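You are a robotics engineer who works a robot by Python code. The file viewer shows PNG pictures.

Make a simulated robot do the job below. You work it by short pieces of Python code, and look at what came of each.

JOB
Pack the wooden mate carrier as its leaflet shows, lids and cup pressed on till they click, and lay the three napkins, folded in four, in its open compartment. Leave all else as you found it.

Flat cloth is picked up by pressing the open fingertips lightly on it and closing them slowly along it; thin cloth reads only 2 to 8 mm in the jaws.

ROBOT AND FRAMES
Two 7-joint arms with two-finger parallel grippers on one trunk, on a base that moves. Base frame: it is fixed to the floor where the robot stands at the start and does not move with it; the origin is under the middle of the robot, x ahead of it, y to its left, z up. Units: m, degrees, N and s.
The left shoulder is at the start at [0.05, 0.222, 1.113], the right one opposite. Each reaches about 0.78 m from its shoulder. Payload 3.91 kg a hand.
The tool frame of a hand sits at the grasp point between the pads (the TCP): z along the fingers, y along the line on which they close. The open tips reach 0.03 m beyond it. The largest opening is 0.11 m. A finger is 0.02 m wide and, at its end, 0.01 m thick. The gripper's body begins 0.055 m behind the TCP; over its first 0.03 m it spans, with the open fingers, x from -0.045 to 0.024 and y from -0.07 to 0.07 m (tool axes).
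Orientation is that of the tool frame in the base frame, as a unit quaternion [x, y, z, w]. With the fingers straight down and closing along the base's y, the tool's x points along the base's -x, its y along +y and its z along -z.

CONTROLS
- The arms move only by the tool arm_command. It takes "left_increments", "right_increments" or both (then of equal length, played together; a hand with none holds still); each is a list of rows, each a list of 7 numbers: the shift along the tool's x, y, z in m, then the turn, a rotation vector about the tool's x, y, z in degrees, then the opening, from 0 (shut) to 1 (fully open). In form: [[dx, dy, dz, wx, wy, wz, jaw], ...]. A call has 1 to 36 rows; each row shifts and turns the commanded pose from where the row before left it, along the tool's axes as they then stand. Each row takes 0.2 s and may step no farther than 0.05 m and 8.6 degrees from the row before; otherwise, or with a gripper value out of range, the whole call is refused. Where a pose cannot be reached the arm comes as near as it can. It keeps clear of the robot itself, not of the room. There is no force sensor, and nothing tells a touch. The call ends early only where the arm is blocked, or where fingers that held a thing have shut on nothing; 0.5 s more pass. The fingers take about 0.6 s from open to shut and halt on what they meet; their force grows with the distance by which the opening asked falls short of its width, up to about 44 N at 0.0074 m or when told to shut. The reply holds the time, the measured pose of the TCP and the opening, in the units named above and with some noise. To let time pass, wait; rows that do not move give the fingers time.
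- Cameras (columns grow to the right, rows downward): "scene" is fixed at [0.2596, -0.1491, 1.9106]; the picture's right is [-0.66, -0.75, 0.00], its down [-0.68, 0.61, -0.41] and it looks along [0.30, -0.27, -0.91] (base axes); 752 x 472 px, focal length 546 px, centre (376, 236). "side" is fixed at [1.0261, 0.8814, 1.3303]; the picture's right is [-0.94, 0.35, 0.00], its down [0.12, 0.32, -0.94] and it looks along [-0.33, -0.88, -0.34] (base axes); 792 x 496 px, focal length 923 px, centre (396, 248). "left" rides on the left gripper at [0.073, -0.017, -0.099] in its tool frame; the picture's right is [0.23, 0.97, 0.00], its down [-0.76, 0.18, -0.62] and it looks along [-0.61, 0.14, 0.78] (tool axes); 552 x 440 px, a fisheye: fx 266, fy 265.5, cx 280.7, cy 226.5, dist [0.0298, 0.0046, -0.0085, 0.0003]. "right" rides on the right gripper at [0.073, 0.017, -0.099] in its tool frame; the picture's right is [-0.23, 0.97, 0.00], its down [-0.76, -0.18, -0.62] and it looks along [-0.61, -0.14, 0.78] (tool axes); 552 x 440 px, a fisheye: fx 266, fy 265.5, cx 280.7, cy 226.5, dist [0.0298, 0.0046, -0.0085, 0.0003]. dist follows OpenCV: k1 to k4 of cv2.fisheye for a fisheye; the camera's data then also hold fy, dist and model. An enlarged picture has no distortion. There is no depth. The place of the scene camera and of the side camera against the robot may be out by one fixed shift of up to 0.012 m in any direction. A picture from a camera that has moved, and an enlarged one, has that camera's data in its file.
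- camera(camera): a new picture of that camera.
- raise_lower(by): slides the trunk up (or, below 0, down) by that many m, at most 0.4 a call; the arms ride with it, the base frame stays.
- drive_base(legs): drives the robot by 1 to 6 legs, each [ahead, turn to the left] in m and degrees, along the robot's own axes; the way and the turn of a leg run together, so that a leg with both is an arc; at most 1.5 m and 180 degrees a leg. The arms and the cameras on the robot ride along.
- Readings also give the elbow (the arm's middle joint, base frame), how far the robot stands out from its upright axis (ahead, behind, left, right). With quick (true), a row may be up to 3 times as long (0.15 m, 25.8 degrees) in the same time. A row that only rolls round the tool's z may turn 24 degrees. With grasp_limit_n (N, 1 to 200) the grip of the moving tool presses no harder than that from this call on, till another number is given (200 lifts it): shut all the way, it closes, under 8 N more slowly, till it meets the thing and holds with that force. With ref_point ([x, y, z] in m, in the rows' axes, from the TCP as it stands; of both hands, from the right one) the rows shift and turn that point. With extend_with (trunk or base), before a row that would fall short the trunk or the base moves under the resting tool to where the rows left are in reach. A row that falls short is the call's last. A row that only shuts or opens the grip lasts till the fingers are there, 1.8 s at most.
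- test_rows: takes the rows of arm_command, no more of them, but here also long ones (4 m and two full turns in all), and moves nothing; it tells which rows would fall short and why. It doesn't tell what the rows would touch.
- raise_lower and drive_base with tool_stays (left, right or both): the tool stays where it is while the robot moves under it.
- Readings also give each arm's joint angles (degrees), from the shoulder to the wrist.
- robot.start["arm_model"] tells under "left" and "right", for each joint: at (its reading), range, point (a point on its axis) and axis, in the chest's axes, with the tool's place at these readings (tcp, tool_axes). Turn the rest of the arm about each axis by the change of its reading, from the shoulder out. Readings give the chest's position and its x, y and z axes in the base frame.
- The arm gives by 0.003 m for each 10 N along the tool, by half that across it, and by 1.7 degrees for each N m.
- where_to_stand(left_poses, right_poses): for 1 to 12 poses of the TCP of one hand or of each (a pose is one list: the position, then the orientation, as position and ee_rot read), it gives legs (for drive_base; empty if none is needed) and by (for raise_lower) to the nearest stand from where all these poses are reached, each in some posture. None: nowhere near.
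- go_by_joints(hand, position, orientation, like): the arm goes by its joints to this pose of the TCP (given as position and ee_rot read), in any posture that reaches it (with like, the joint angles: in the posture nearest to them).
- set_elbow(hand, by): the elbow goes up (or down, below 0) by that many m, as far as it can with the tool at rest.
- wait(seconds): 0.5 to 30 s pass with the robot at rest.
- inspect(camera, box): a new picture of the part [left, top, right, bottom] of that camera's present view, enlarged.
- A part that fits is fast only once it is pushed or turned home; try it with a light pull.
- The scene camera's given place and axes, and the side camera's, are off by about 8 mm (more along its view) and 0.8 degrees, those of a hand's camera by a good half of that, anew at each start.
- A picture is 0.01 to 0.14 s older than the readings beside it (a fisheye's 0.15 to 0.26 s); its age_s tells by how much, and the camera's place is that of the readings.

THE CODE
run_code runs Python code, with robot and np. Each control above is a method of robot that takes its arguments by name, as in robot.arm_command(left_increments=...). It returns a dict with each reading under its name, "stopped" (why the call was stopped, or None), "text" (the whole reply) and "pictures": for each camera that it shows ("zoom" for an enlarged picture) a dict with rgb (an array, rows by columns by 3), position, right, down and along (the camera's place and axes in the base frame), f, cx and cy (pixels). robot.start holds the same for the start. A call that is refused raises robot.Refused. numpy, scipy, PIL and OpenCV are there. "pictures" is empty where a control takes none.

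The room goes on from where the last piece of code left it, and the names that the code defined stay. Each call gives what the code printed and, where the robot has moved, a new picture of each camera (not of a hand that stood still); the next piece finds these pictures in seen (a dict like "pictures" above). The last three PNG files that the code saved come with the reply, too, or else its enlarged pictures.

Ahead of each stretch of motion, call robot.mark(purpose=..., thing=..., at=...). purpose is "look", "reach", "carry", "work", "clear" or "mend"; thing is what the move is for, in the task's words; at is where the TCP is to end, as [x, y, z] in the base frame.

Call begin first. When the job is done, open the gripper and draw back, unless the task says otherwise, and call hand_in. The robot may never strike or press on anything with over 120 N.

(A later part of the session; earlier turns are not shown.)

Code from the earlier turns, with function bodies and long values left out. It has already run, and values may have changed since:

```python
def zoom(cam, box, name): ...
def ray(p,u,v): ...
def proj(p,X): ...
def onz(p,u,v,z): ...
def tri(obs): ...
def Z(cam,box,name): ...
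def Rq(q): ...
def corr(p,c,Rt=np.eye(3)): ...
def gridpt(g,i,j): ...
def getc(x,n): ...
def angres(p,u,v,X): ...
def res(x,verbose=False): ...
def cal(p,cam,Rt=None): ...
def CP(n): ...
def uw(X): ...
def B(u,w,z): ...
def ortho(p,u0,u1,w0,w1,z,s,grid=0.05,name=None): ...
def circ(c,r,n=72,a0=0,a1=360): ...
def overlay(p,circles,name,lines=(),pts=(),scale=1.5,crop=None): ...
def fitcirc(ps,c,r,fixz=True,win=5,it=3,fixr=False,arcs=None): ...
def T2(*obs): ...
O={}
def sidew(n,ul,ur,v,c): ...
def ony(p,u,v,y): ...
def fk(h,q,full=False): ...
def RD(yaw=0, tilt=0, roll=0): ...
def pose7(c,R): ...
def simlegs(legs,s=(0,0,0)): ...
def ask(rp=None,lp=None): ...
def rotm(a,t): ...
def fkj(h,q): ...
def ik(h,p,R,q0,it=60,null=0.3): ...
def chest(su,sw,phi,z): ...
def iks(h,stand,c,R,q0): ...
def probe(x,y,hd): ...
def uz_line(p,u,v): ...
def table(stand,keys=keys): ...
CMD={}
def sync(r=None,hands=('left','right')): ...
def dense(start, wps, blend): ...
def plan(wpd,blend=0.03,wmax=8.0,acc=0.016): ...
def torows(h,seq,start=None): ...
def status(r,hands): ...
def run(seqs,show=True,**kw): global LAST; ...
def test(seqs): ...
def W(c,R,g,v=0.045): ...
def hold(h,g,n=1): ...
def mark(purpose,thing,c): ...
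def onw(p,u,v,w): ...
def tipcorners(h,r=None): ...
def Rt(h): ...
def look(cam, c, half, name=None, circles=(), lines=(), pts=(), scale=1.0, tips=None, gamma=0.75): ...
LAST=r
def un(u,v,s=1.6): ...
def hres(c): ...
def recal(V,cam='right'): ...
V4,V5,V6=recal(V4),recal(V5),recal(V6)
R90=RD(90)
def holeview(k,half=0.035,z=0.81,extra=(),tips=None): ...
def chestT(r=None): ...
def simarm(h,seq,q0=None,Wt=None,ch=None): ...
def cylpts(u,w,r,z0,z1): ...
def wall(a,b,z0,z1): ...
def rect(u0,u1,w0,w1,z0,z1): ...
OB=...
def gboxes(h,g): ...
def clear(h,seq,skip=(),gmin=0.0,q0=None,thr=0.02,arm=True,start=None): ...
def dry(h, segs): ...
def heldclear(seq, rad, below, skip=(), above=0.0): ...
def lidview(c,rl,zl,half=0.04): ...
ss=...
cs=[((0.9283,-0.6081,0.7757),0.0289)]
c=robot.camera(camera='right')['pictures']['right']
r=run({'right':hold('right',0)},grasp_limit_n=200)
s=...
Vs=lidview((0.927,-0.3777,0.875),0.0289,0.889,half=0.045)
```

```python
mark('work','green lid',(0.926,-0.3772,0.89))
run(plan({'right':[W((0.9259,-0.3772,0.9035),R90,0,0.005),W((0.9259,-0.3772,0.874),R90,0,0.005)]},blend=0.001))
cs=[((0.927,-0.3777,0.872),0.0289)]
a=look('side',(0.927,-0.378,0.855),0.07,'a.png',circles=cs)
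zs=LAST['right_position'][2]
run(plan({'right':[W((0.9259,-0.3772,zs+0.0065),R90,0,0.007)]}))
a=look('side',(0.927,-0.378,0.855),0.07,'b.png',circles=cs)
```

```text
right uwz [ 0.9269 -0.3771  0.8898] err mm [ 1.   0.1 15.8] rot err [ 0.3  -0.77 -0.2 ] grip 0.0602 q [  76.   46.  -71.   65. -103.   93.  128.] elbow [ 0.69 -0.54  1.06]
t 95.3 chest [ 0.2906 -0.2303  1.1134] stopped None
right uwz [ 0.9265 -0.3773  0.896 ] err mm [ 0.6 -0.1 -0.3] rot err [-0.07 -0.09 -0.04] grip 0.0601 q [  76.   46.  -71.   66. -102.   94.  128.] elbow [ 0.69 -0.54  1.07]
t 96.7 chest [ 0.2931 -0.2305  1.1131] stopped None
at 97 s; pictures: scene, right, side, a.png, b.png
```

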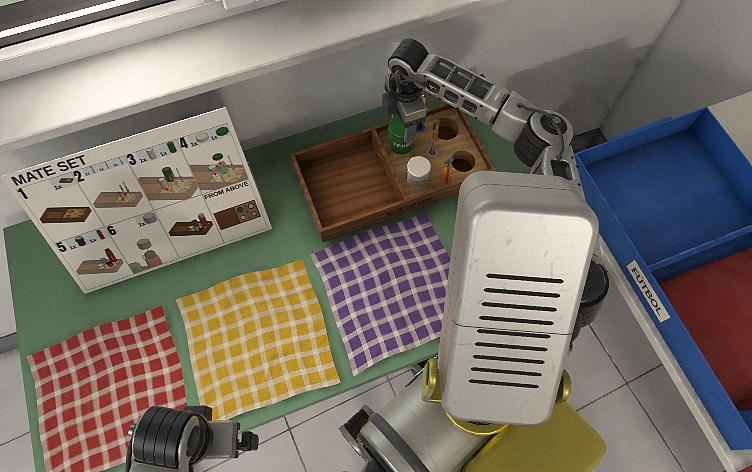

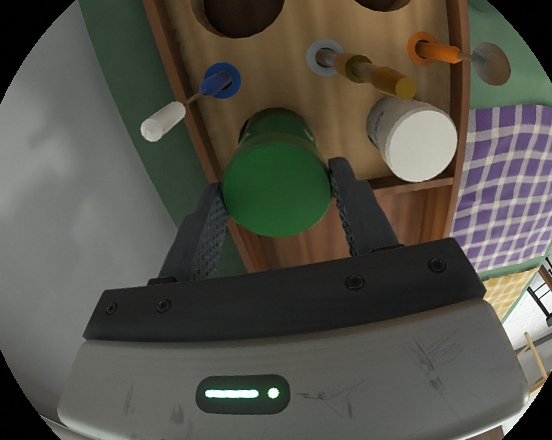

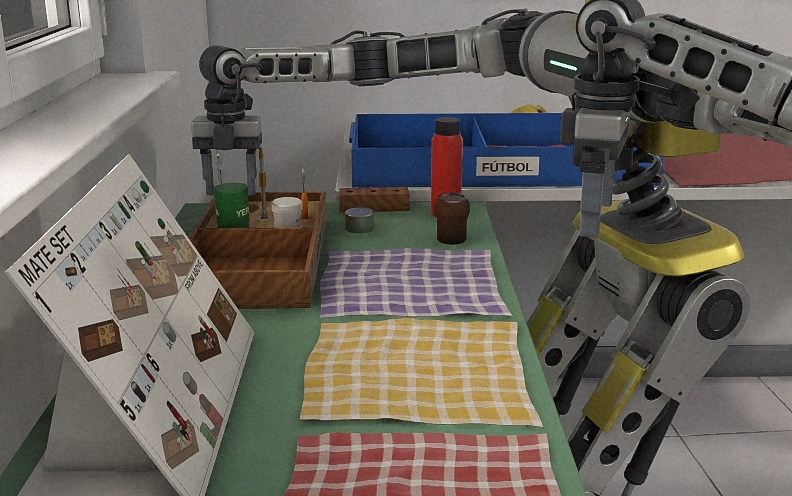

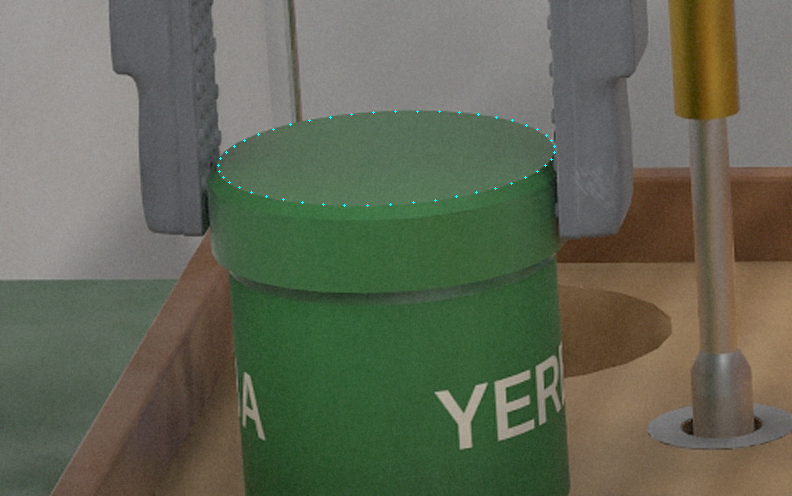

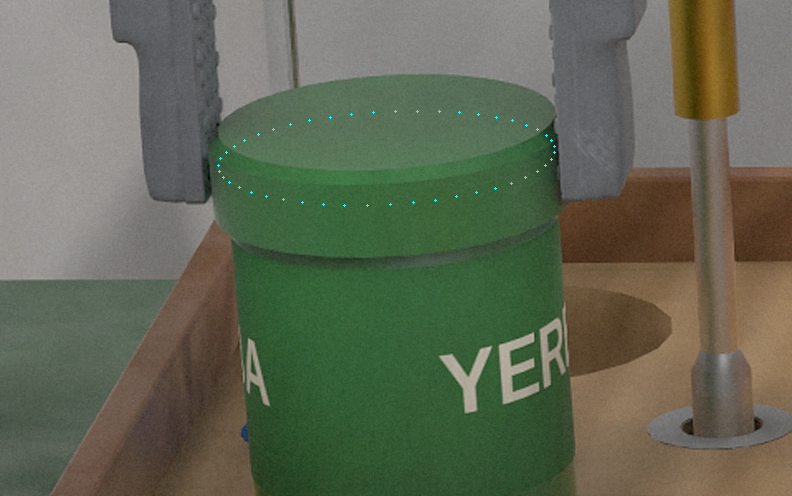

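```python
mark('clear','green lid',(0.926,-0.3772,1.017))
s=plan({'right':[W((0.926,-0.3774,0.8897),R90,0,0.006)]})
run({'right':s['right']+[(s['right'][-1][0],R90,0.082/0.11)]*2})
OB.pop('glid'); OB['yerba']=cylpts(0.927,-0.3777,0.031,0.8,0.872)
DZ=0.125
def GP(c,R,back):
    # TCP pose such that the point 'back' m beyond the TCP lies at c
    return tuple(uw(B(*c)-R[:,2]*back))
def shifted(fn):
    global LAST
    sv=CMD['right']; svL=LAST; LAST=dict(LAST); LAST['chest position']=list(np.array(svL['chest position'])+[0,0,DZ]); CMD['right']=[sv[0]+[0,0,DZ],sv[1],sv[2]]
    try: return fn()
    finally: CMD['right']=sv; LAST=svL
def gourdplan(y0,y1,tl):
    Ra=RD(y0,tl); Rb=RD(y1,tl); g=(0.539,-0.4286,0.822); hh=(0.8302,-0.4928,0.830)
    up=lambda c,du,dz,dw=0:(c[0]+du,c[1]+dw,c[2]+dz)
    segs=[('to gourd',[W((0.80,-0.40,1.0),RD(105,tl/2),0.088),W(GP(up(g,0.04,0.075),Ra,0.02),Ra,0.088),W(GP(up(g,0.008,0.035),Ra,0.02),Ra,0.088,0.03),W(GP(g,Ra,0.02),Ra,0.088,0.02)],0.04,(),0),
    ('carry',[W(GP(up(g,0.01,0.025),Ra,0.02),Ra,0,0.02),W(GP((0.70,-0.485,0.905),RD((y0+2*y1)/3,tl),0.02),RD((y0+2*y1)/3,tl),0),W(GP(up(hh,0,0.075),Rb,0.02),Rb,0,0.035),W(GP(hh,Rb,0.02),Rb,0,0.02)],0.025,('gourd',),0.063),
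    ('open',[W(GP(hh,Rb,0.02),Rb,0.078),W(GP(up(hh,0,0.06),Rb,0.02),Rb,0.078)],0,('gourd',),0)]
    ss=dry('right',segs); test({'right':ss[0]['right']+ss[1]['right']+ss[2]['right']}); return ss
for y0,y1,tl in ((150,60,15),(135,70,20),(120,70,0)):
    print('==',y0,y1,tl); shifted(lambda:gourdplan(y0,y1,tl))
```

```text
right uwz [ 0.9269 -0.3771  0.8901] err mm [0.9 0.3 0.4] rot err [-0.07 -0.09 -0.04] grip 0.0822 q [  76.   46.  -71.   66. -103.   94.  128.] elbow [ 0.69 -0.54  1.06]
t 97.8 chest [ 0.293  -0.2304  1.1131] stopped None
== 150 60 15
to gourd 15
  clear: {'gourd': (0.0089, 'tip', 12)}
  arm: {} elbow z min 1.19 end [ 0.54 -0.69  1.19] q [  35.   83.  -90.  132. -120.   53.  103.] margins [95. 58. 57.  7. 44. 21. 43.] maxerr 0.0000
carry 19
  clear: {'spoon': (0.0152, 'tip', 15), 'carrier': (0.0065, 'tip', 18)}
  arm: {} elbow z min 1.17 end [ 0.58 -0.66  1.17] q [ 47.  74. -77.  86. -91.  48. 148.] margins [102.  51.  57.  10.  46.  58.  20.] maxerr 0.0000
open 6
  clear: {'spoon': (0.0147, 'tip', 4), 'carrier': (0.0054, 'tip', 2)}
  arm: {} elbow z min 1.17 end [ 0.57 -0.67  1.2 ] q [ 52.  80. -74.  94. -90.  56. 151.] margins [113.  67.  70.  50.  73.  59.  21.] maxerr 0.0000
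40 rows: every row is in reach
== 135 70 20
to gourd 14
  clear: {'gourd': (0.0068, 'tip', 11)}
  arm: {} elbow z min 1.19 end [ 0.54 -0.69  1.21] q [  34.   86.  -90.  130. -112.   44.  108.] margins [95. 54. 57. 10. 52. 22. 43.] maxerr 0.0000
carry 17
  clear: {'carrier': (0.005, 'tip', 16)}
  arm: {} elbow z min 1.17 end [ 0.58 -0.66  1.17] q [ 46.  75. -76.  83. -80.  46. 128.] margins [100.  50.  57.  13.  53.  62.  39.] maxerr 0.0000
open 6
  clear: {'carrier': (0.0036, 'tip', 2)}
  arm: {} elbow z min 1.17 end [ 0.57 -0.68  1.2 ] q [ 51.  81. -74.  91. -81.  53. 132.] margins [112.  66.  71.  53.  83.  62.  40.] maxerr 0.0000
37 rows: every row is in reach
== 120 70 0
to gourd 14
  clear: {'gourd': (0.0056, 'tip', 11)}
  arm: {} elbow z min 1.17 end [ 0.55 -0.68  1.17] q [  34.   79.  -96.  140. -148.   64.  155.] margins [95. 60. 51.  0. 16. 21. 17.] maxerr 0.0268
carry 16
  clear: {'spoon': (0.0118, 'body', 15), 'carrier': (0.004, 'tip', 15), 'bomb': (0.0183, 'box', 13)}
  arm: {} elbow z min 1.16 end [ 0.61 -0.64  1.16] q [  53.   67.  -78.   83. -102.   66.  147.] margins [101.  57.  52.   2.  18.  40.  17.] maxerr 0.0000
open 6
  clear: {'spoon': (0.0118, 'body', 2), 'bomb': (0.0183, 'box', 0), 'carrier': (0.0029, 'tip', 2)}
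  arm: {} elbow z min 1.16 end [ 0.6  -0.65  1.18] q [  58.   71.  -75.   90. -100.   74.  148.] margins [112.  76.  69.  54.  62.  41.  24.] maxerr 0.0000
36 rows: right hand would fall short: row 10 (row 10: joint 4 at its end (1 is at the shoulder); short by 0.016 m and 1.0 degrees; another posture of the arm reaches the last pose; with extend_with the robot looks for a place from which the rows are in reach)
at 98 s; pictures: scene, right, side
```

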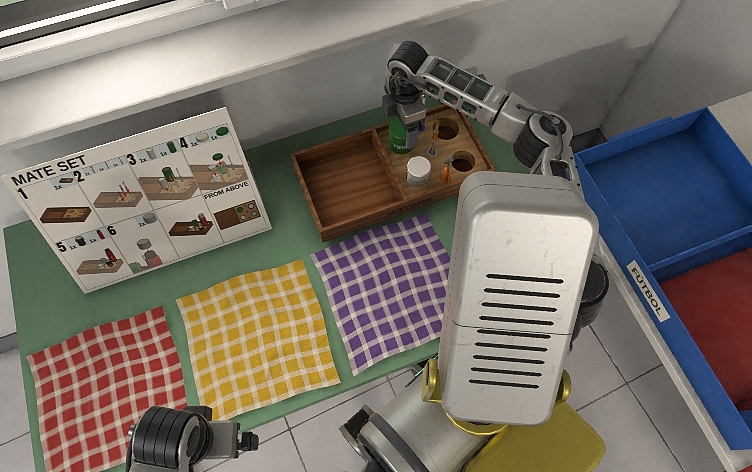

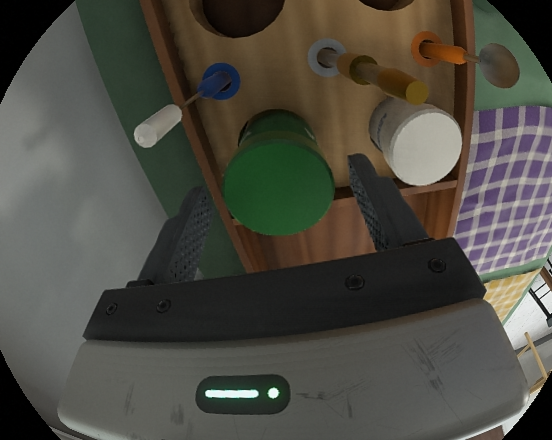

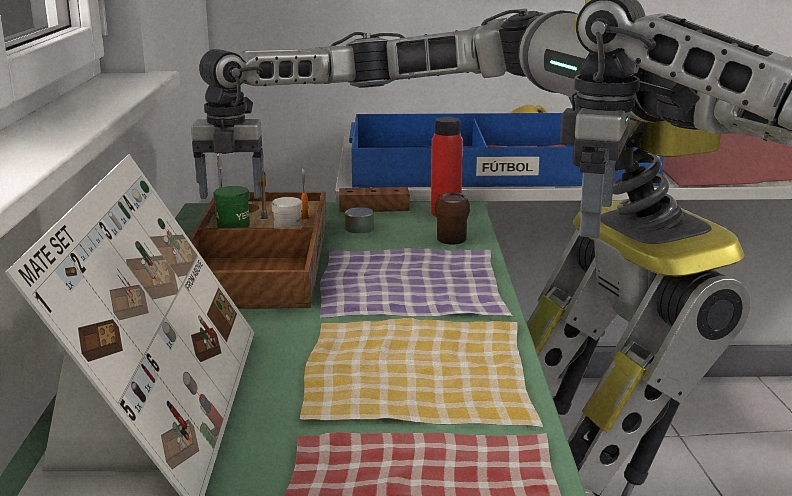

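```python
mark('clear','green lid',(0.926,-0.3772,1.015))
r=robot.raise_lower(by=0.125); LAST=r; sync(); print(r['text'])
Ra=RD(135,20); Rb=RD(57,20); Rm=RD(85,20); g=(0.5385,-0.4286,0.822); hh=(0.8302,-0.4926,0.8303); bk=0.022
up=lambda c,du,dz,dw=0:(c[0]+du,c[1]+dw,c[2]+dz)
seg1=[W((0.80,-0.40,1.0),RD(105,10),0.088),W(GP(up(g,0.035,0.075),Ra,bk),Ra,0.088),W(GP(up(g,0.003,0.035),Ra,bk),Ra,0.088,0.03),W(GP(g,Ra,bk),Ra,0.088,0.02)]
seg2=[W(GP(up(g,0.01,0.025),Ra,bk),Ra,0,0.02),W(GP((0.70,-0.485,0.905),Rm,bk),Rm,0),W(GP(up(hh,0,0.075),Rb,bk),Rb,0,0.035),W(GP(up(hh,0,0.042),Rb,bk),Rb,0,0.02)]
ss=dry('right',[('to',seg1,0.04,(),0),('close',[W(GP(g,Ra,bk),Ra,0)],0,('gourd',),0.063),('carry',seg2,0.025,('gourd',),0.063),('down',[W(GP(hh,Rb,bk),Rb,0,0.012)],0,('gourd',),0.075)])
heldclear([(p+R[:,2]*bk,R,j) for p,R,j in ss[2]['right']],0.0315,0.062,('gourd',),0.02)
t=test({'right':ss[0]['right']+ss[2]['right']+ss[3]['right']}); assert 'every row is in reach' in t['text']
mark('reach','gourd',GP(g,Ra,bk))
run(ss[0])
a=look('side',(0.539,-0.4286,0.82),0.1,'a.png'); b=look('right',(0.539,-0.4286,0.83),0.05,'b.png',circles=[(O['go'][0],0.024)],scale=1.3)
```

```text
time_s: 100.3
left_position: [0.4474, 0.0062, 1.0838]
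left_ee_rot: [0.335, 0.942, 0.002, 0.001]
left_grip_width: 0.11
left_joint angles: [95.7, 91.2, -69.8, 139.1, 109.8, -106.7, 11.3]
left_elbow: [0.258, 0.205, 1.185]
right_position: [0.7477, -0.6651, 0.9535]
right_ee_rot: [-0.577, 0.817, 0.0, 0.0]
right_grip_width: 0.0822
right_joint angles: [76.4, 45.8, -71.9, 65.4, -102.1, 93.4, 127.7]
right_elbow: [0.468, -0.736, 1.13]
trunk travel left (down, up): [-0.419, 0.063]
robot x, y, heading: [0.1984, -0.314, 0.3]
stands out: [0.61, 0.29, 0.58, 0.49]
chest position: [0.1993, -0.3151, 1.1764]
chest axes: [[1.0, 0.0055, 0.0], [-0.0055, 1.0, 0.0], [0.0, 0.0, 1.0]]
stopped: the arm was blocked (the scanner: something stands in the trunk's way); the commanded pose is now the measured one
to 14
  clear: {'gourd': (0.0101, 'tip', 11)}
  arm: {} elbow z min 1.13 end [ 0.51 -0.71  1.18] q [  44.   96.  -91.  140. -104.   50.  106.] margins [94. 46. 56.  1. 60. 21. 43.] maxerr 0.0000
close 5
  clear: {}
  arm: {} elbow z min 1.18 end [ 0.51 -0.71  1.18] q [  44.   96.  -91.  140. -104.   50.  106.] margins [110.  51.  56.   4.  60.  65.  66.] maxerr 0.0000
carry 15
  clear: {'spoon': (0.0133, 'tip', 14)}
  arm: {} elbow z min 1.16 end [ 0.55 -0.69  1.16] q [ 56.  86. -74.  99. -86.  55. 152.] margins [111.  42.  58.   4.  63.  56.  19.] maxerr 0.0000
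down 4
  clear: {'spoon': (0.0121, 'tip', 0), 'carrier': (0.0032, 'tip', 3)}
  arm: {} elbow z min 1.15 end [ 0.56 -0.68  1.15] q [ 52.  83. -77.  95. -87.  49. 151.] margins [115.  62.  70.  46.  77.  62.  20.] maxerr 0.0000
  held: {'spoon': (0.0129, 11), 'carrier': (0.014, 14)}
33 rows: every row is in reach
right uwz [ 0.543  -0.4334  0.8427] err mm [-0.8  0.5  0. ] rot err [-0.06  0.03  0.07] grip 0.0881 q [  39.   96.  -86.  140. -104.   50.  106.] elbow [ 0.51 -0.7   1.18]
t 103.5 chest [ 0.2931 -0.2305  1.1764] stopped None
at 104 s; pictures: scene, right, left, side, a.png, b.png
```

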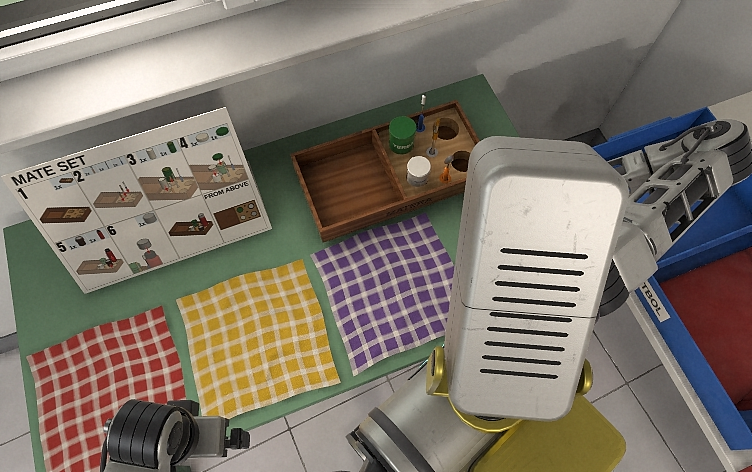

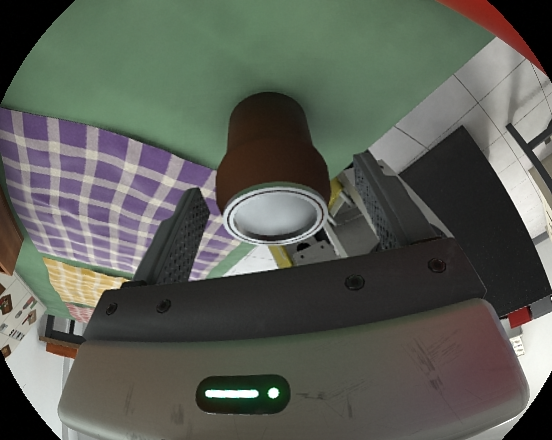

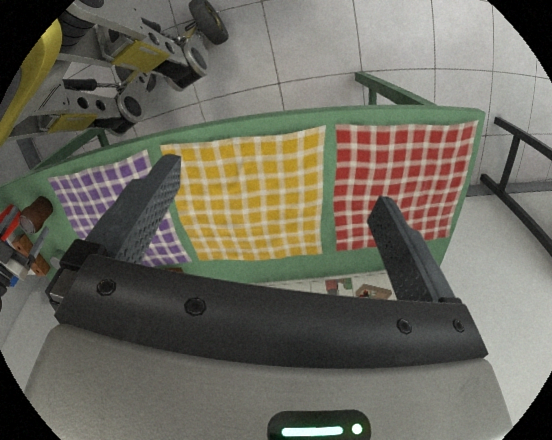

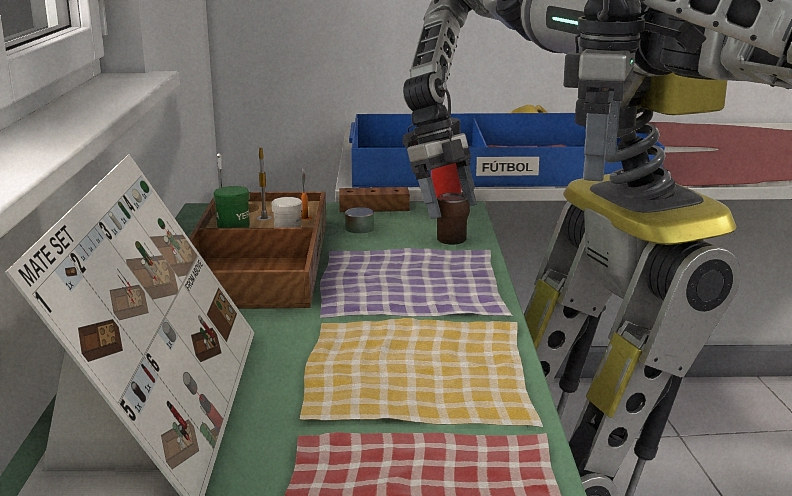

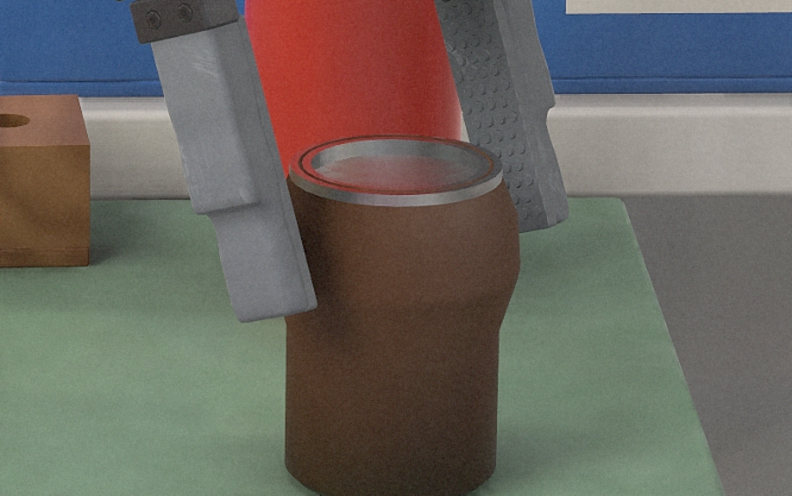

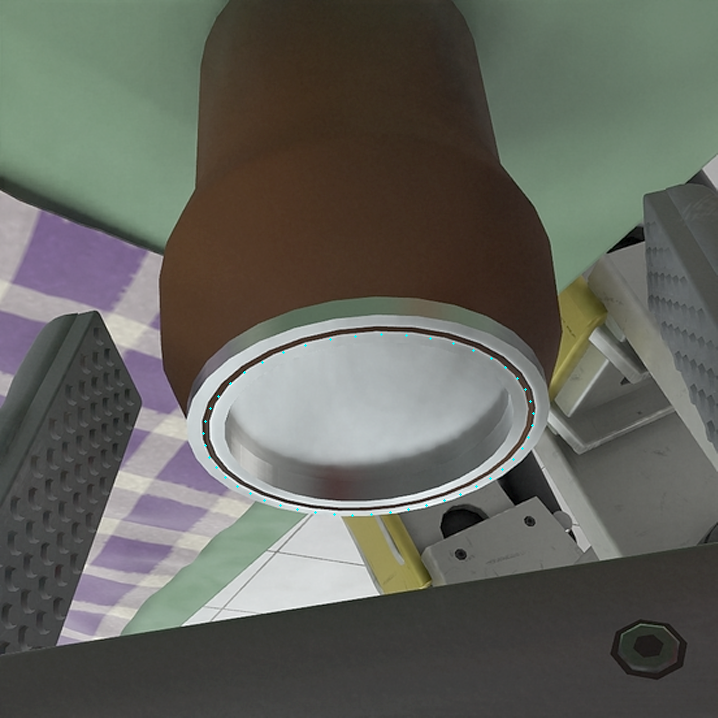

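```python
r=run({'right':hold('right',0)},grasp_limit_n=22)
assert 0.058<r['right_grip_width']<0.066
mark('carry','gourd',GP(hh,Rb,bk))
s=plan({'right':seg2},blend=0.025); assert max(x[2] for x in s['right'])==0
run(s)
Vs=holeview('go',half=0.05)
```

```text
right uwz [ 0.5431 -0.4337  0.8429] err mm [-0.7  0.2  0.2] rot err [-0.17  0.05  0.09] grip 0.0569 q [  39.   96.  -86.  140. -104.   50.  106.] elbow [ 0.51 -0.7   1.18]
t 105.4 chest [ 0.2931 -0.2306  1.1764] stopped None
Traceback (most recent call last):
  File "code55", line 2, in <module>
    assert 0.058<r['right_grip_width']<0.066
           ^^^^^^^^^^^^^^^^^^^^^^^^^^^^^^^^^
AssertionError
at 105 s; pictures: scene, right, side
```

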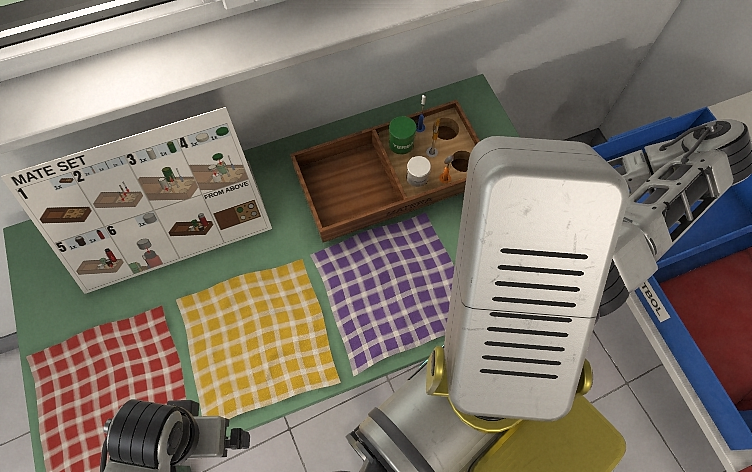

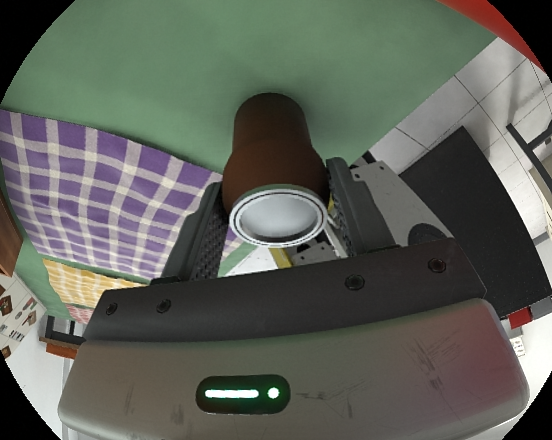

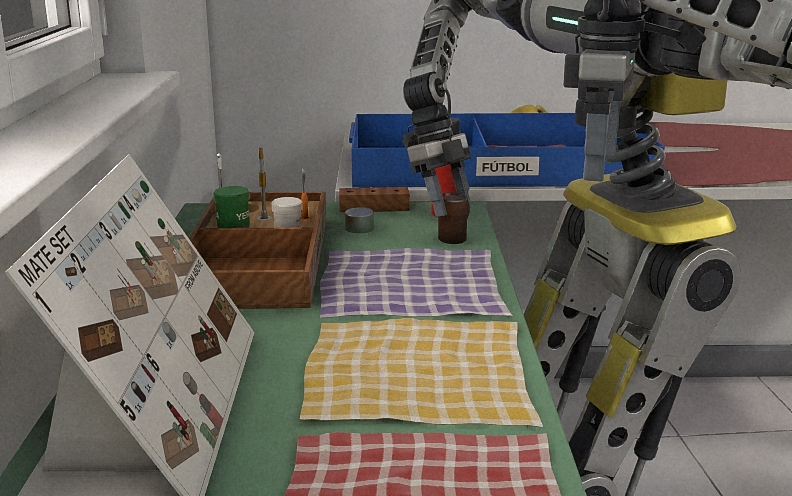

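```python
gc=uw(CMD['right'][0]+Ra[:,2]*bk); print(gc)
cs=[((gc[0],gc[1],0.842),0.024),((gc[0],gc[1],0.762),0.027)]
a=look('side',(0.539,-0.4286,0.81),0.1,'a.png',circles=cs); b=look('right',(0.539,-0.4286,0.82),0.06,'b.png',circles=cs,scale=1.3)
```

```text
[ 0.5385 -0.4286  0.822 ]
at 105 s; pictures: a.png, b.png
```

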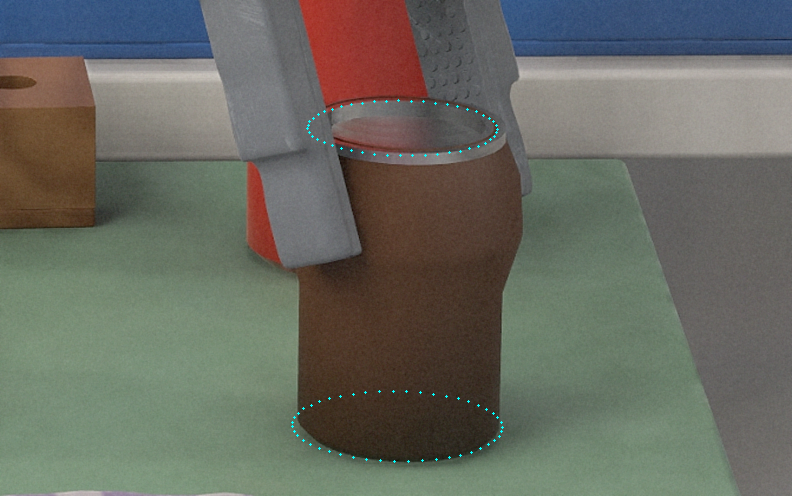

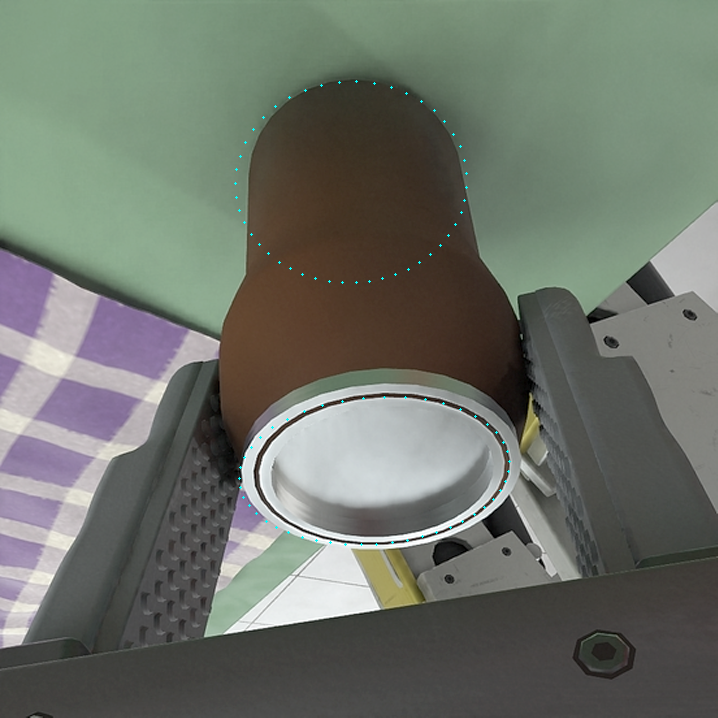

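```python
mark('carry','gourd',GP(hh,Rb,bk))
s=plan({'right':seg2},blend=0.025); assert max(x[2] for x in s['right'])==0
run(s)
Vs=holeview('go',half=0.05)
```

```text
right uwz [ 0.8262 -0.4984  0.8936] err mm [0.1 0.5 0.6] rot err [-0.12  0.1   0.29] grip 0.0564 q [ 53.  86. -71.  99. -86.  55. 152.] elbow [ 0.55 -0.69  1.16]
t 108.9 chest [ 0.2932 -0.2306  1.1773] stopped None
at 109 s; pictures: scene, right, side, a.png, b.png, c.png
```

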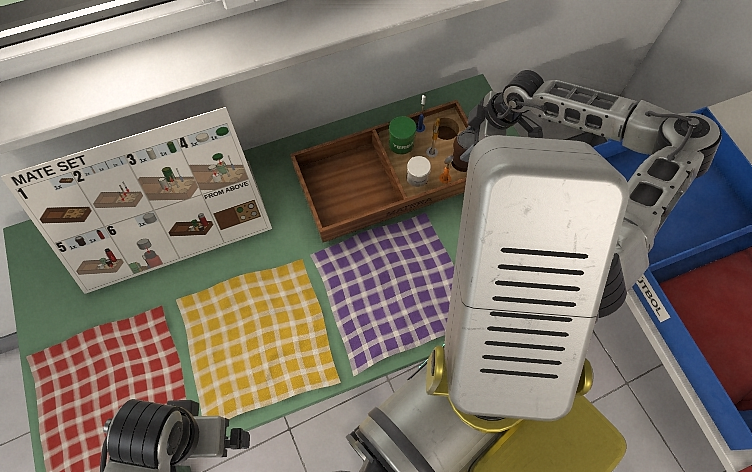

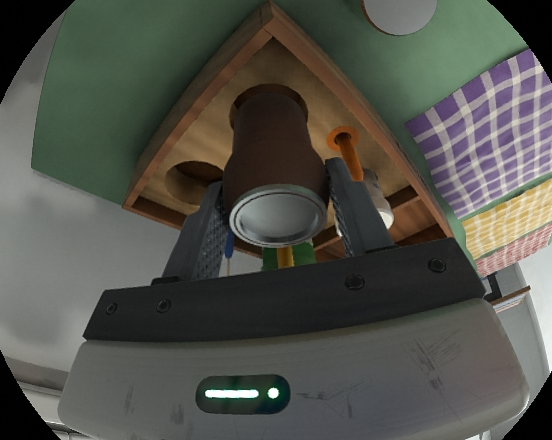

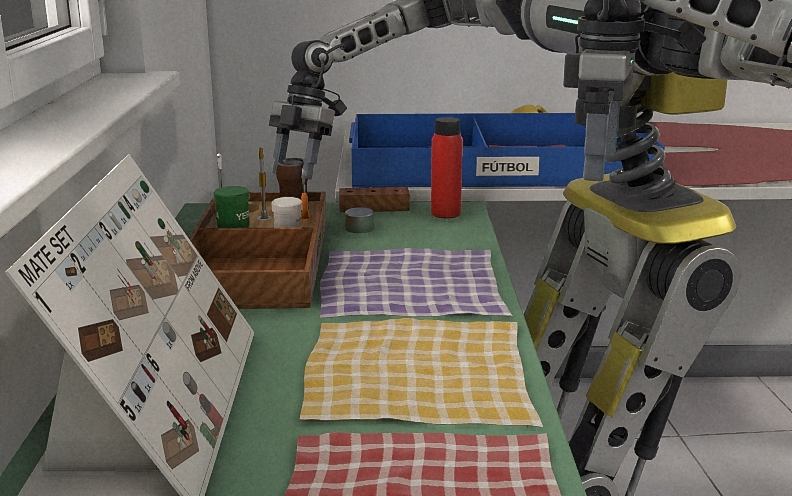

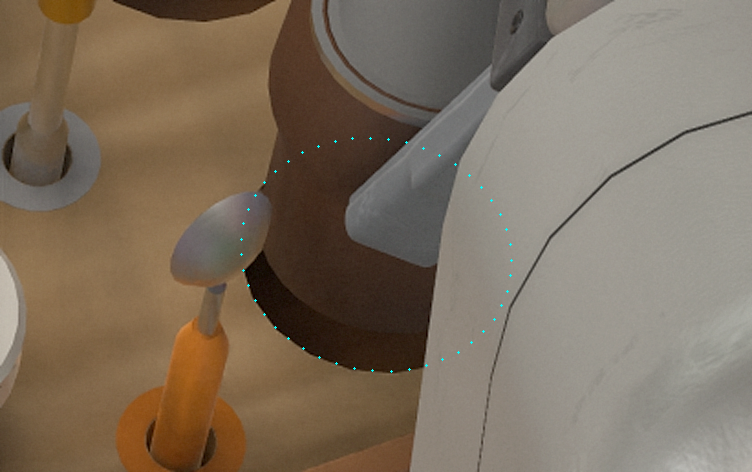

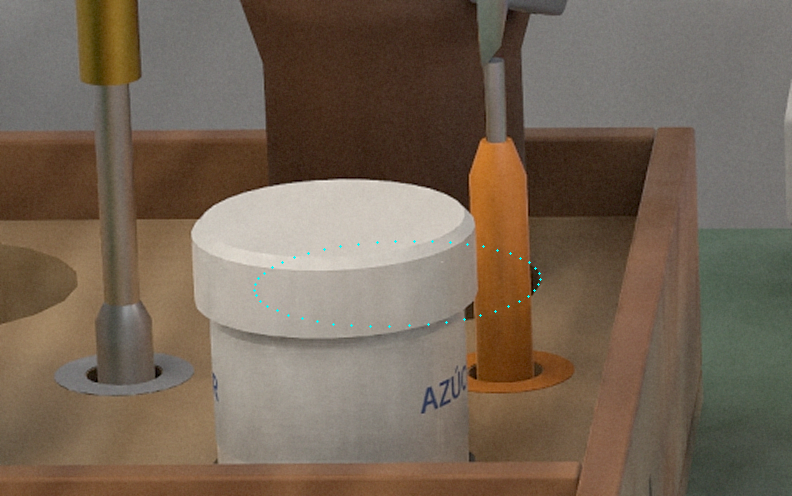

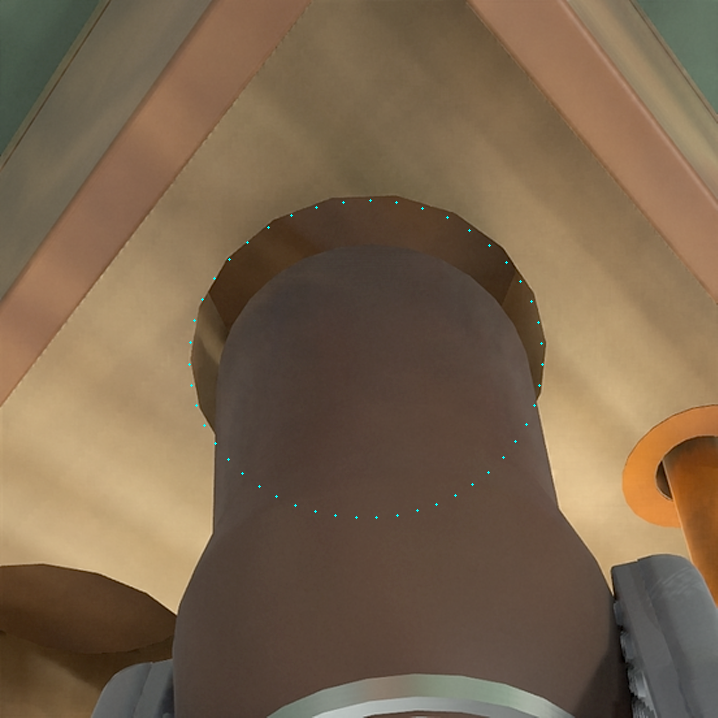

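```python
mark('carry','gourd',GP(hh,Rb,bk))
hh=(0.8302,-0.4926,0.8298)
run(plan({'right':[W(GP(hh,Rb,bk),Rb,0,0.012)]}))
mark('clear','gourd',GP(up(hh,0,0.1),Rb,bk))
run({'right':hold('right',0.073)},show=False)
OB['gourd']=cylpts(0.8312,-0.4928,0.0315,0.8,0.85)
Rc=RD(120,20); Rd=RD(85,20); tg=(0.5383,-0.5828,0.895); th=(0.9265,-0.4932,0.9033); bt=0.02
seg1=[W(GP(up(hh,-0.003,0.07,-0.005),Rb,bk),Rb,0.075,0.03),W(GP((0.70,-0.56,0.99),RD(90,20),bt),RD(90,20),0.088),W(GP(up(tg,0.01,0.09,-0.015),Rc,bt),Rc,0.088),W(GP(tg,Rc,bt),Rc,0.088,0.025)]
seg2=[W(GP(up(tg,0.003,0.06),Rc,bt),Rc,0,0.025),W(GP((0.70,-0.575,1.0),RD(103,20),bt),RD(103,20),0,0.04),W(GP((0.87,-0.535,1.0),Rd,bt),Rd,0,0.04),W(GP(up(th,0,0.09),Rd,bt),Rd,0,0.03),W(GP(up(th,0,0.043),Rd,bt),Rd,0,0.02)]
ss=dry('right',[('to',seg1,0.035,(),0),('close',[W(GP(tg,Rc,bt),Rc,0)],0,('thermos',),0.06),('carry',seg2,0.03,('thermos',),0.06),('down',[W(GP(th,Rd,bt),Rd,0,0.012)],0,('thermos',),0.08)])
heldclear([(p+R[:,2]*bt,R,j) for p,R,j in ss[2]['right']],0.03,0.135,('thermos',),0.055)
t=test({'right':ss[0]['right']+ss[2]['right']+ss[3]['right']})
a=look('side',(0.83,-0.49,0.84),0.08,'a.png')
```

```text
right uwz [ 0.8258 -0.499   0.8509] err mm [-0.3 -0.   0.4] rot err [-0.1   0.26  0.32] grip 0.0564 q [ 49.  82. -73.  95. -87.  49. 150.] elbow [ 0.56 -0.68  1.14]
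t 110.1 chest [ 0.2931 -0.2306  1.1774] stopped None
to 16
  clear: {'thermos': (0.0138, 'tip', 14), 'gourd': (0.0042, 'tip', 0), 'spoon': (0.0155, 'tip', 1), 'carrier': (0.0046, 'tip', 0)}
  arm: {} elbow z min 1.15 end [ 0.34 -0.7   1.25] q [  65.  131. -100.  129.  -74.   63.   67.] margins [104.  10.  47.  14.  77.  36.  20.] maxerr 0.0000
close 5
  clear: {}
  arm: {} elbow z min 1.25 end [ 0.34 -0.7   1.25] q [  65.  131. -100.  129.  -74.   63.   67.] margins [105.  16.  47.  15.  90.  52. 105.] maxerr 0.0000
carry 17
  clear: {}
  arm: {} elbow z min 1.13 end [ 0.64 -0.62  1.13] q [ 67.  63. -59.  61. -85.  87. 109.] margins [99. 12. 49. 13. 79. 22. 59.] maxerr 0.0000
down 5
  clear: {}
  arm: {} elbow z min 1.11 end [ 0.64 -0.61  1.11] q [ 63.  62. -60.  59. -84.  82. 107.] margins [104.  84.  87.  57.  79.  29.  63.] maxerr 0.0000
  held: {'gourd': (0.0129, 12), 'brush': (0.0241, 16), 'carrier': (0.0148, 16)}
38 rows: every row is in reach
at 111 s; pictures: scene, right, side, a.png
```

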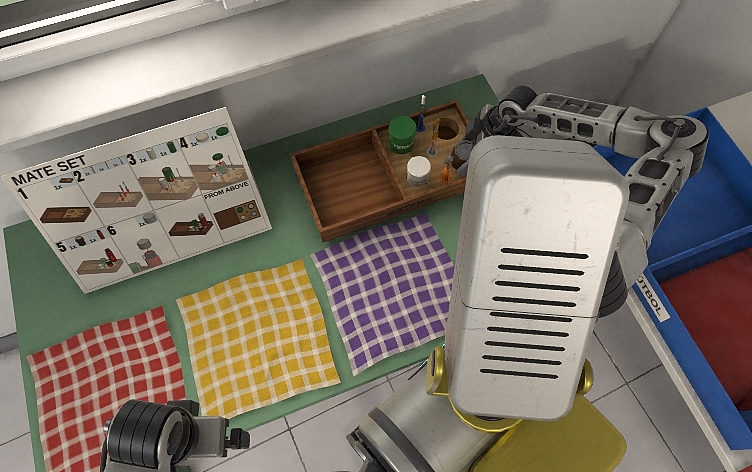

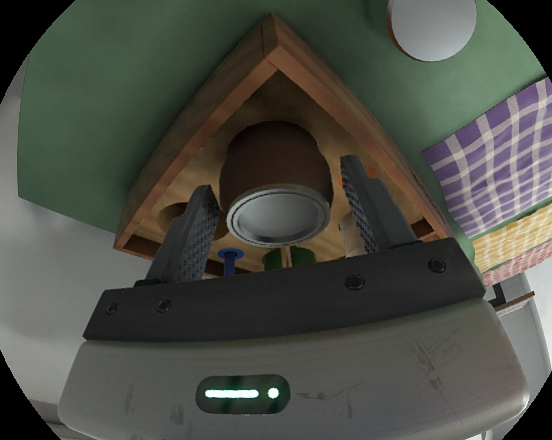

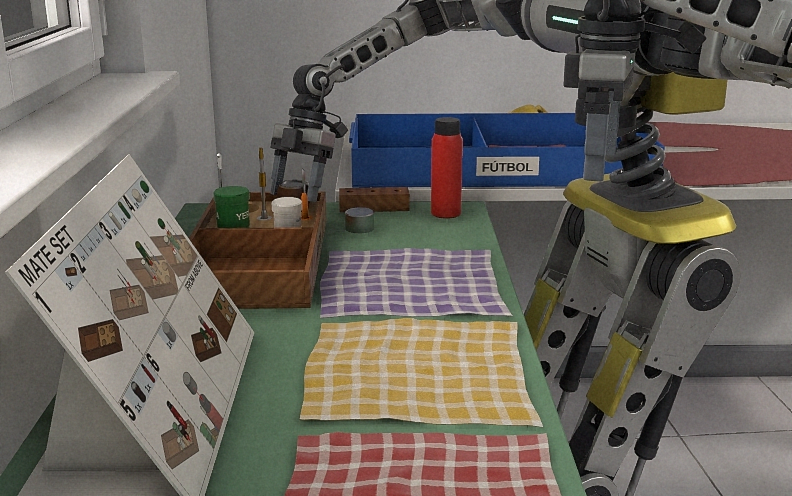

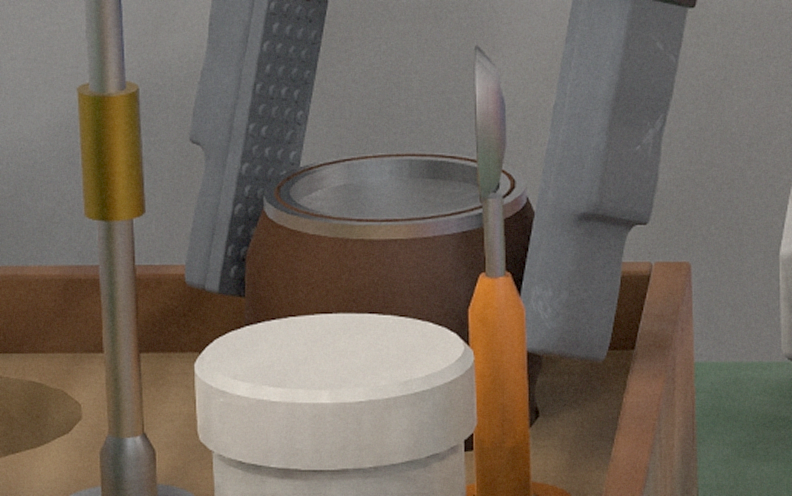

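```python
mark('reach','thermos',GP(tg,Rc,bt))
run(ss[0])
Vt=look('right',(0.5386,-0.583,0.87),0.07,'t.png',circles=[((0.5386,-0.583,0.762),0.03),((0.5386,-0.583,0.91),0.03),((0.5386,-0.583,0.923),0.0245)],scale=1.3)
r=run({'right':hold('right',0)},grasp_limit_n=35)
assert 0.054<r['right_grip_width']<0.062
mark('carry','thermos',GP(th,Rd,bt))
s=plan({'right':seg2},blend=0.03); assert max(x[2] for x in s['right'])==0
run(s)
Vs=holeview('th',half=0.055)
```

```text
right uwz [ 0.5415 -0.5884  0.9142] err mm [-0.2  0.3  0.4] rot err [ 0.09 -0.11  0.1 ] grip 0.0864 q [  68.  132. -101.  130.  -75.   65.   68.] elbow [ 0.33 -0.7   1.24]
t 114.3 chest [ 0.2931 -0.2305  1.1765] stopped None
right uwz [ 0.5414 -0.5884  0.9142] err mm [-0.3  0.3  0.4] rot err [-0.02 -0.07  0.12] grip 0.059 q [  68.  132. -101.  130.  -75.   65.   68.] elbow [ 0.33 -0.7   1.24]
t 115.3 chest [ 0.2931 -0.2305  1.1765] stopped None
right uwz [ 0.9253 -0.4999  0.9663] err mm [-0.6  0.1  1.2] rot err [-0.12  0.19  0.33] grip 0.0589 q [ 70.  64. -63.  61. -83.  87. 109.] elbow [ 0.64 -0.62  1.13]
t 119.7 chest [ 0.2932 -0.2307  1.177 ] stopped None
at 120 s; pictures: scene, right, side, a.png, b.png, c.png
```

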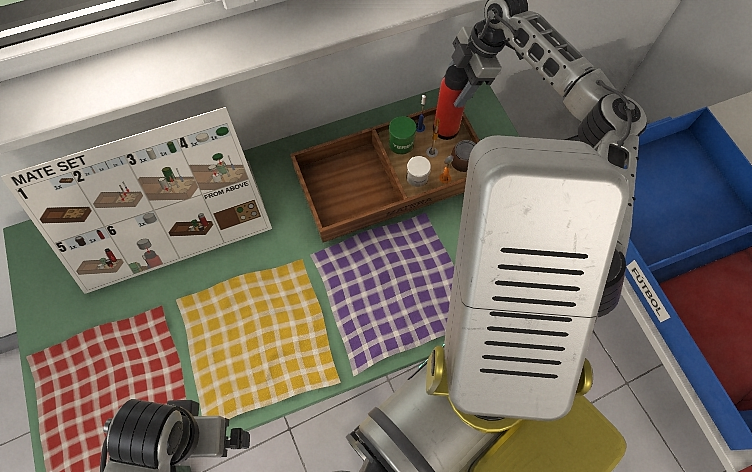

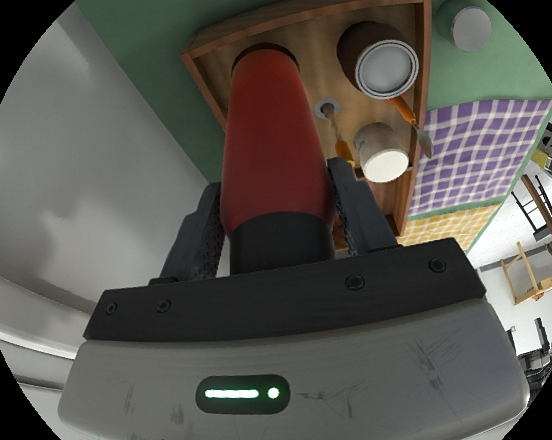

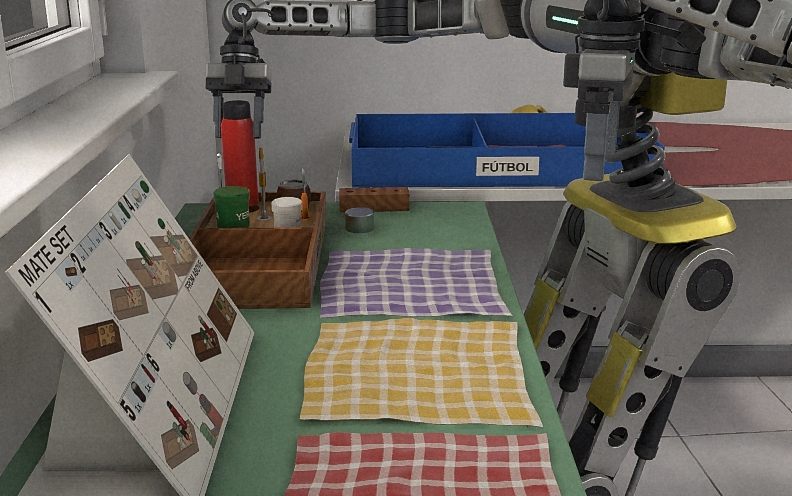

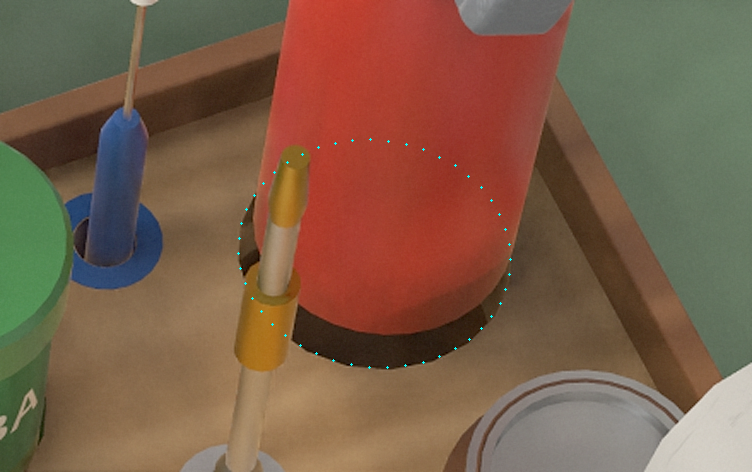

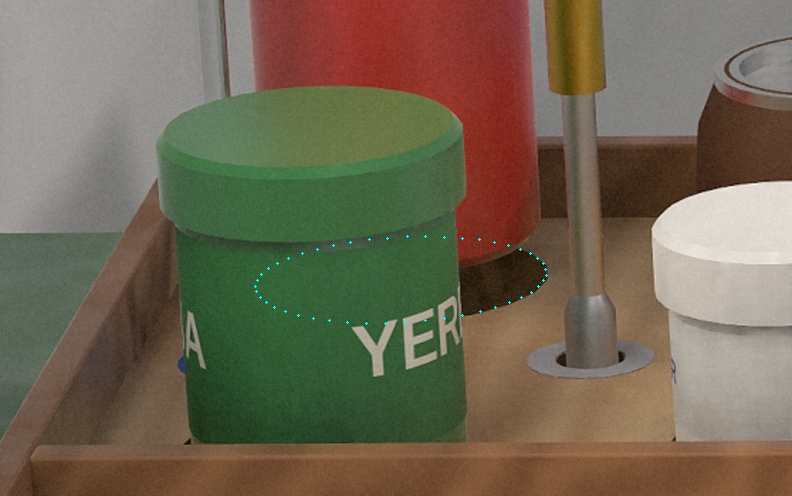

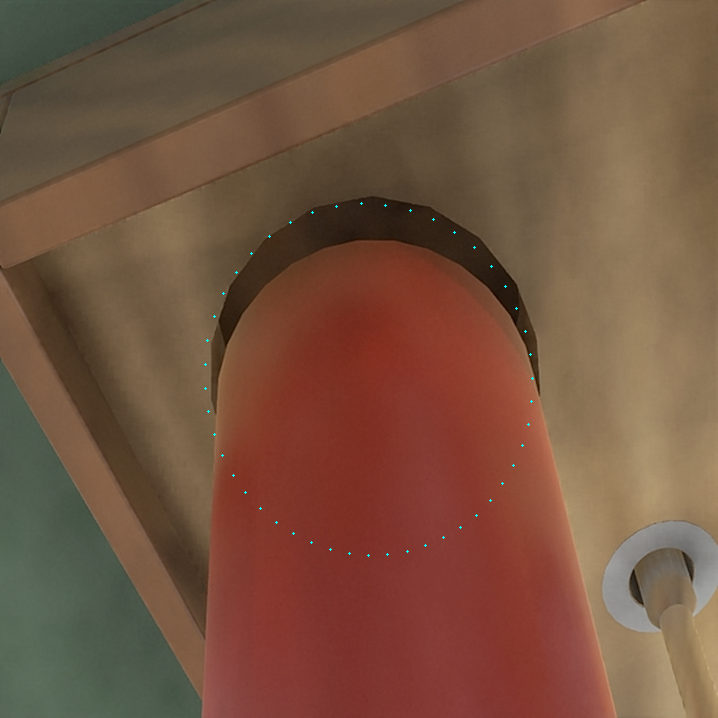

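```python
th=(0.9269,-0.4936,0.9022)
mark('carry','thermos',GP(th,Rd,bt))
run(plan({'right':[W(GP(up(th,0,0.04),Rd,bt),Rd,0,0.006),W(GP(th,Rd,bt),Rd,0,0.012)]},blend=0.002))
mark('clear','thermos',GP(up(th,0,0.09),Rd,bt))
run({'right':hold('right',0.08)},show=False)
OB['thermos']=np.vstack([cylpts(0.9275,-0.4933,0.03,0.8,0.923),cylpts(0.9275,-0.4933,0.0245,0.923,0.958)])
cg=(0.7075,-0.4979,0.799)
seg1=[W(GP(up(th,0,0.085,-0.025),Rd,bt),Rd,0.08,0.035),W((0.76,-0.505,0.97),RD(90,3),0.078),W(up(cg,0,0.09),R90,0.078),W(cg,R90,0.078,0.025)]
seg2=[W(up(cg,0,0.12),R90,0,0.04),W((0.82,-0.50,1.025),R90,0),W((0.9265,-0.4933,1.025),R90,0,0.035),W((0.9265,-0.4933,1.003),R90,0,0.015)]
ss=dry('right',[('to',seg1,0.035,(),0),('close',[W(cg,R90,0)],0,('cup',),0.054),('carry',seg2,0.035,('cup',),0.054),('down',[W((0.9265,-0.4933,0.95),R90,0,0.012)],0,('cup','thermos'),0.075)])
heldclear(ss[2]['right'],0.0275,0.039,('cup',))
t=test({'right':ss[0]['right']+ss[2]['right']+ss[3]['right']})
a=look('side',(0.9275,-0.4933,0.92),0.08,'a.png',circles=[((0.9275,-0.4933,0.958),0.0225)])
```

```text
right uwz [ 0.9254 -0.4999  0.922 ] err mm [-0.9  0.6  1. ] rot err [0.14 0.15 0.23] grip 0.0589 q [ 65.  62. -64.  59. -82.  81. 106.] elbow [ 0.64 -0.61  1.12]
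t 121.8 chest [ 0.2931 -0.2305  1.177 ] stopped None
to 14
  clear: {'thermos': (0.0052, 'tip', 4), 'cup': (0.0112, 'tip', 13), 'carrier': (0.0135, 'fin', 13)}
  arm: {} elbow z min 1.12 end [ 0.55 -0.69  1.14] q [  47.   84.  -84.  113. -111.   59.  145.] margins [98. 55. 63. 23. 53. 25. 27.] maxerr 0.0000
close 5
  clear: {'carrier': (0.0149, 'fin', 0)}
  arm: {} elbow z min 1.14 end [ 0.55 -0.69  1.14] q [  47.   84.  -84.  113. -111.   59.  145.] margins [113.  63.  63.  31.  53.  56.  27.] maxerr 0.0000
carry 13
  clear: {'thermos': (0.0151, 'tip', 12)}
  arm: {} elbow z min 1.15 end [ 0.66 -0.59  1.15] q [  77.   58.  -64.   65. -103.  100.  114.] margins [92. 54. 64. 21. 54. 12. 28.] maxerr 0.0000
down 5
  clear: {}
  arm: {} elbow z min 1.13 end [ 0.66 -0.59  1.13] q [  71.   57.  -65.   64. -103.   93.  114.] margins [94. 80. 82. 62. 61. 16. 58.] maxerr 0.0000
  held: {'thermos': (0.006, 12)}
32 rows: every row is in reach
at 123 s; pictures: scene, right, side, a.png
```

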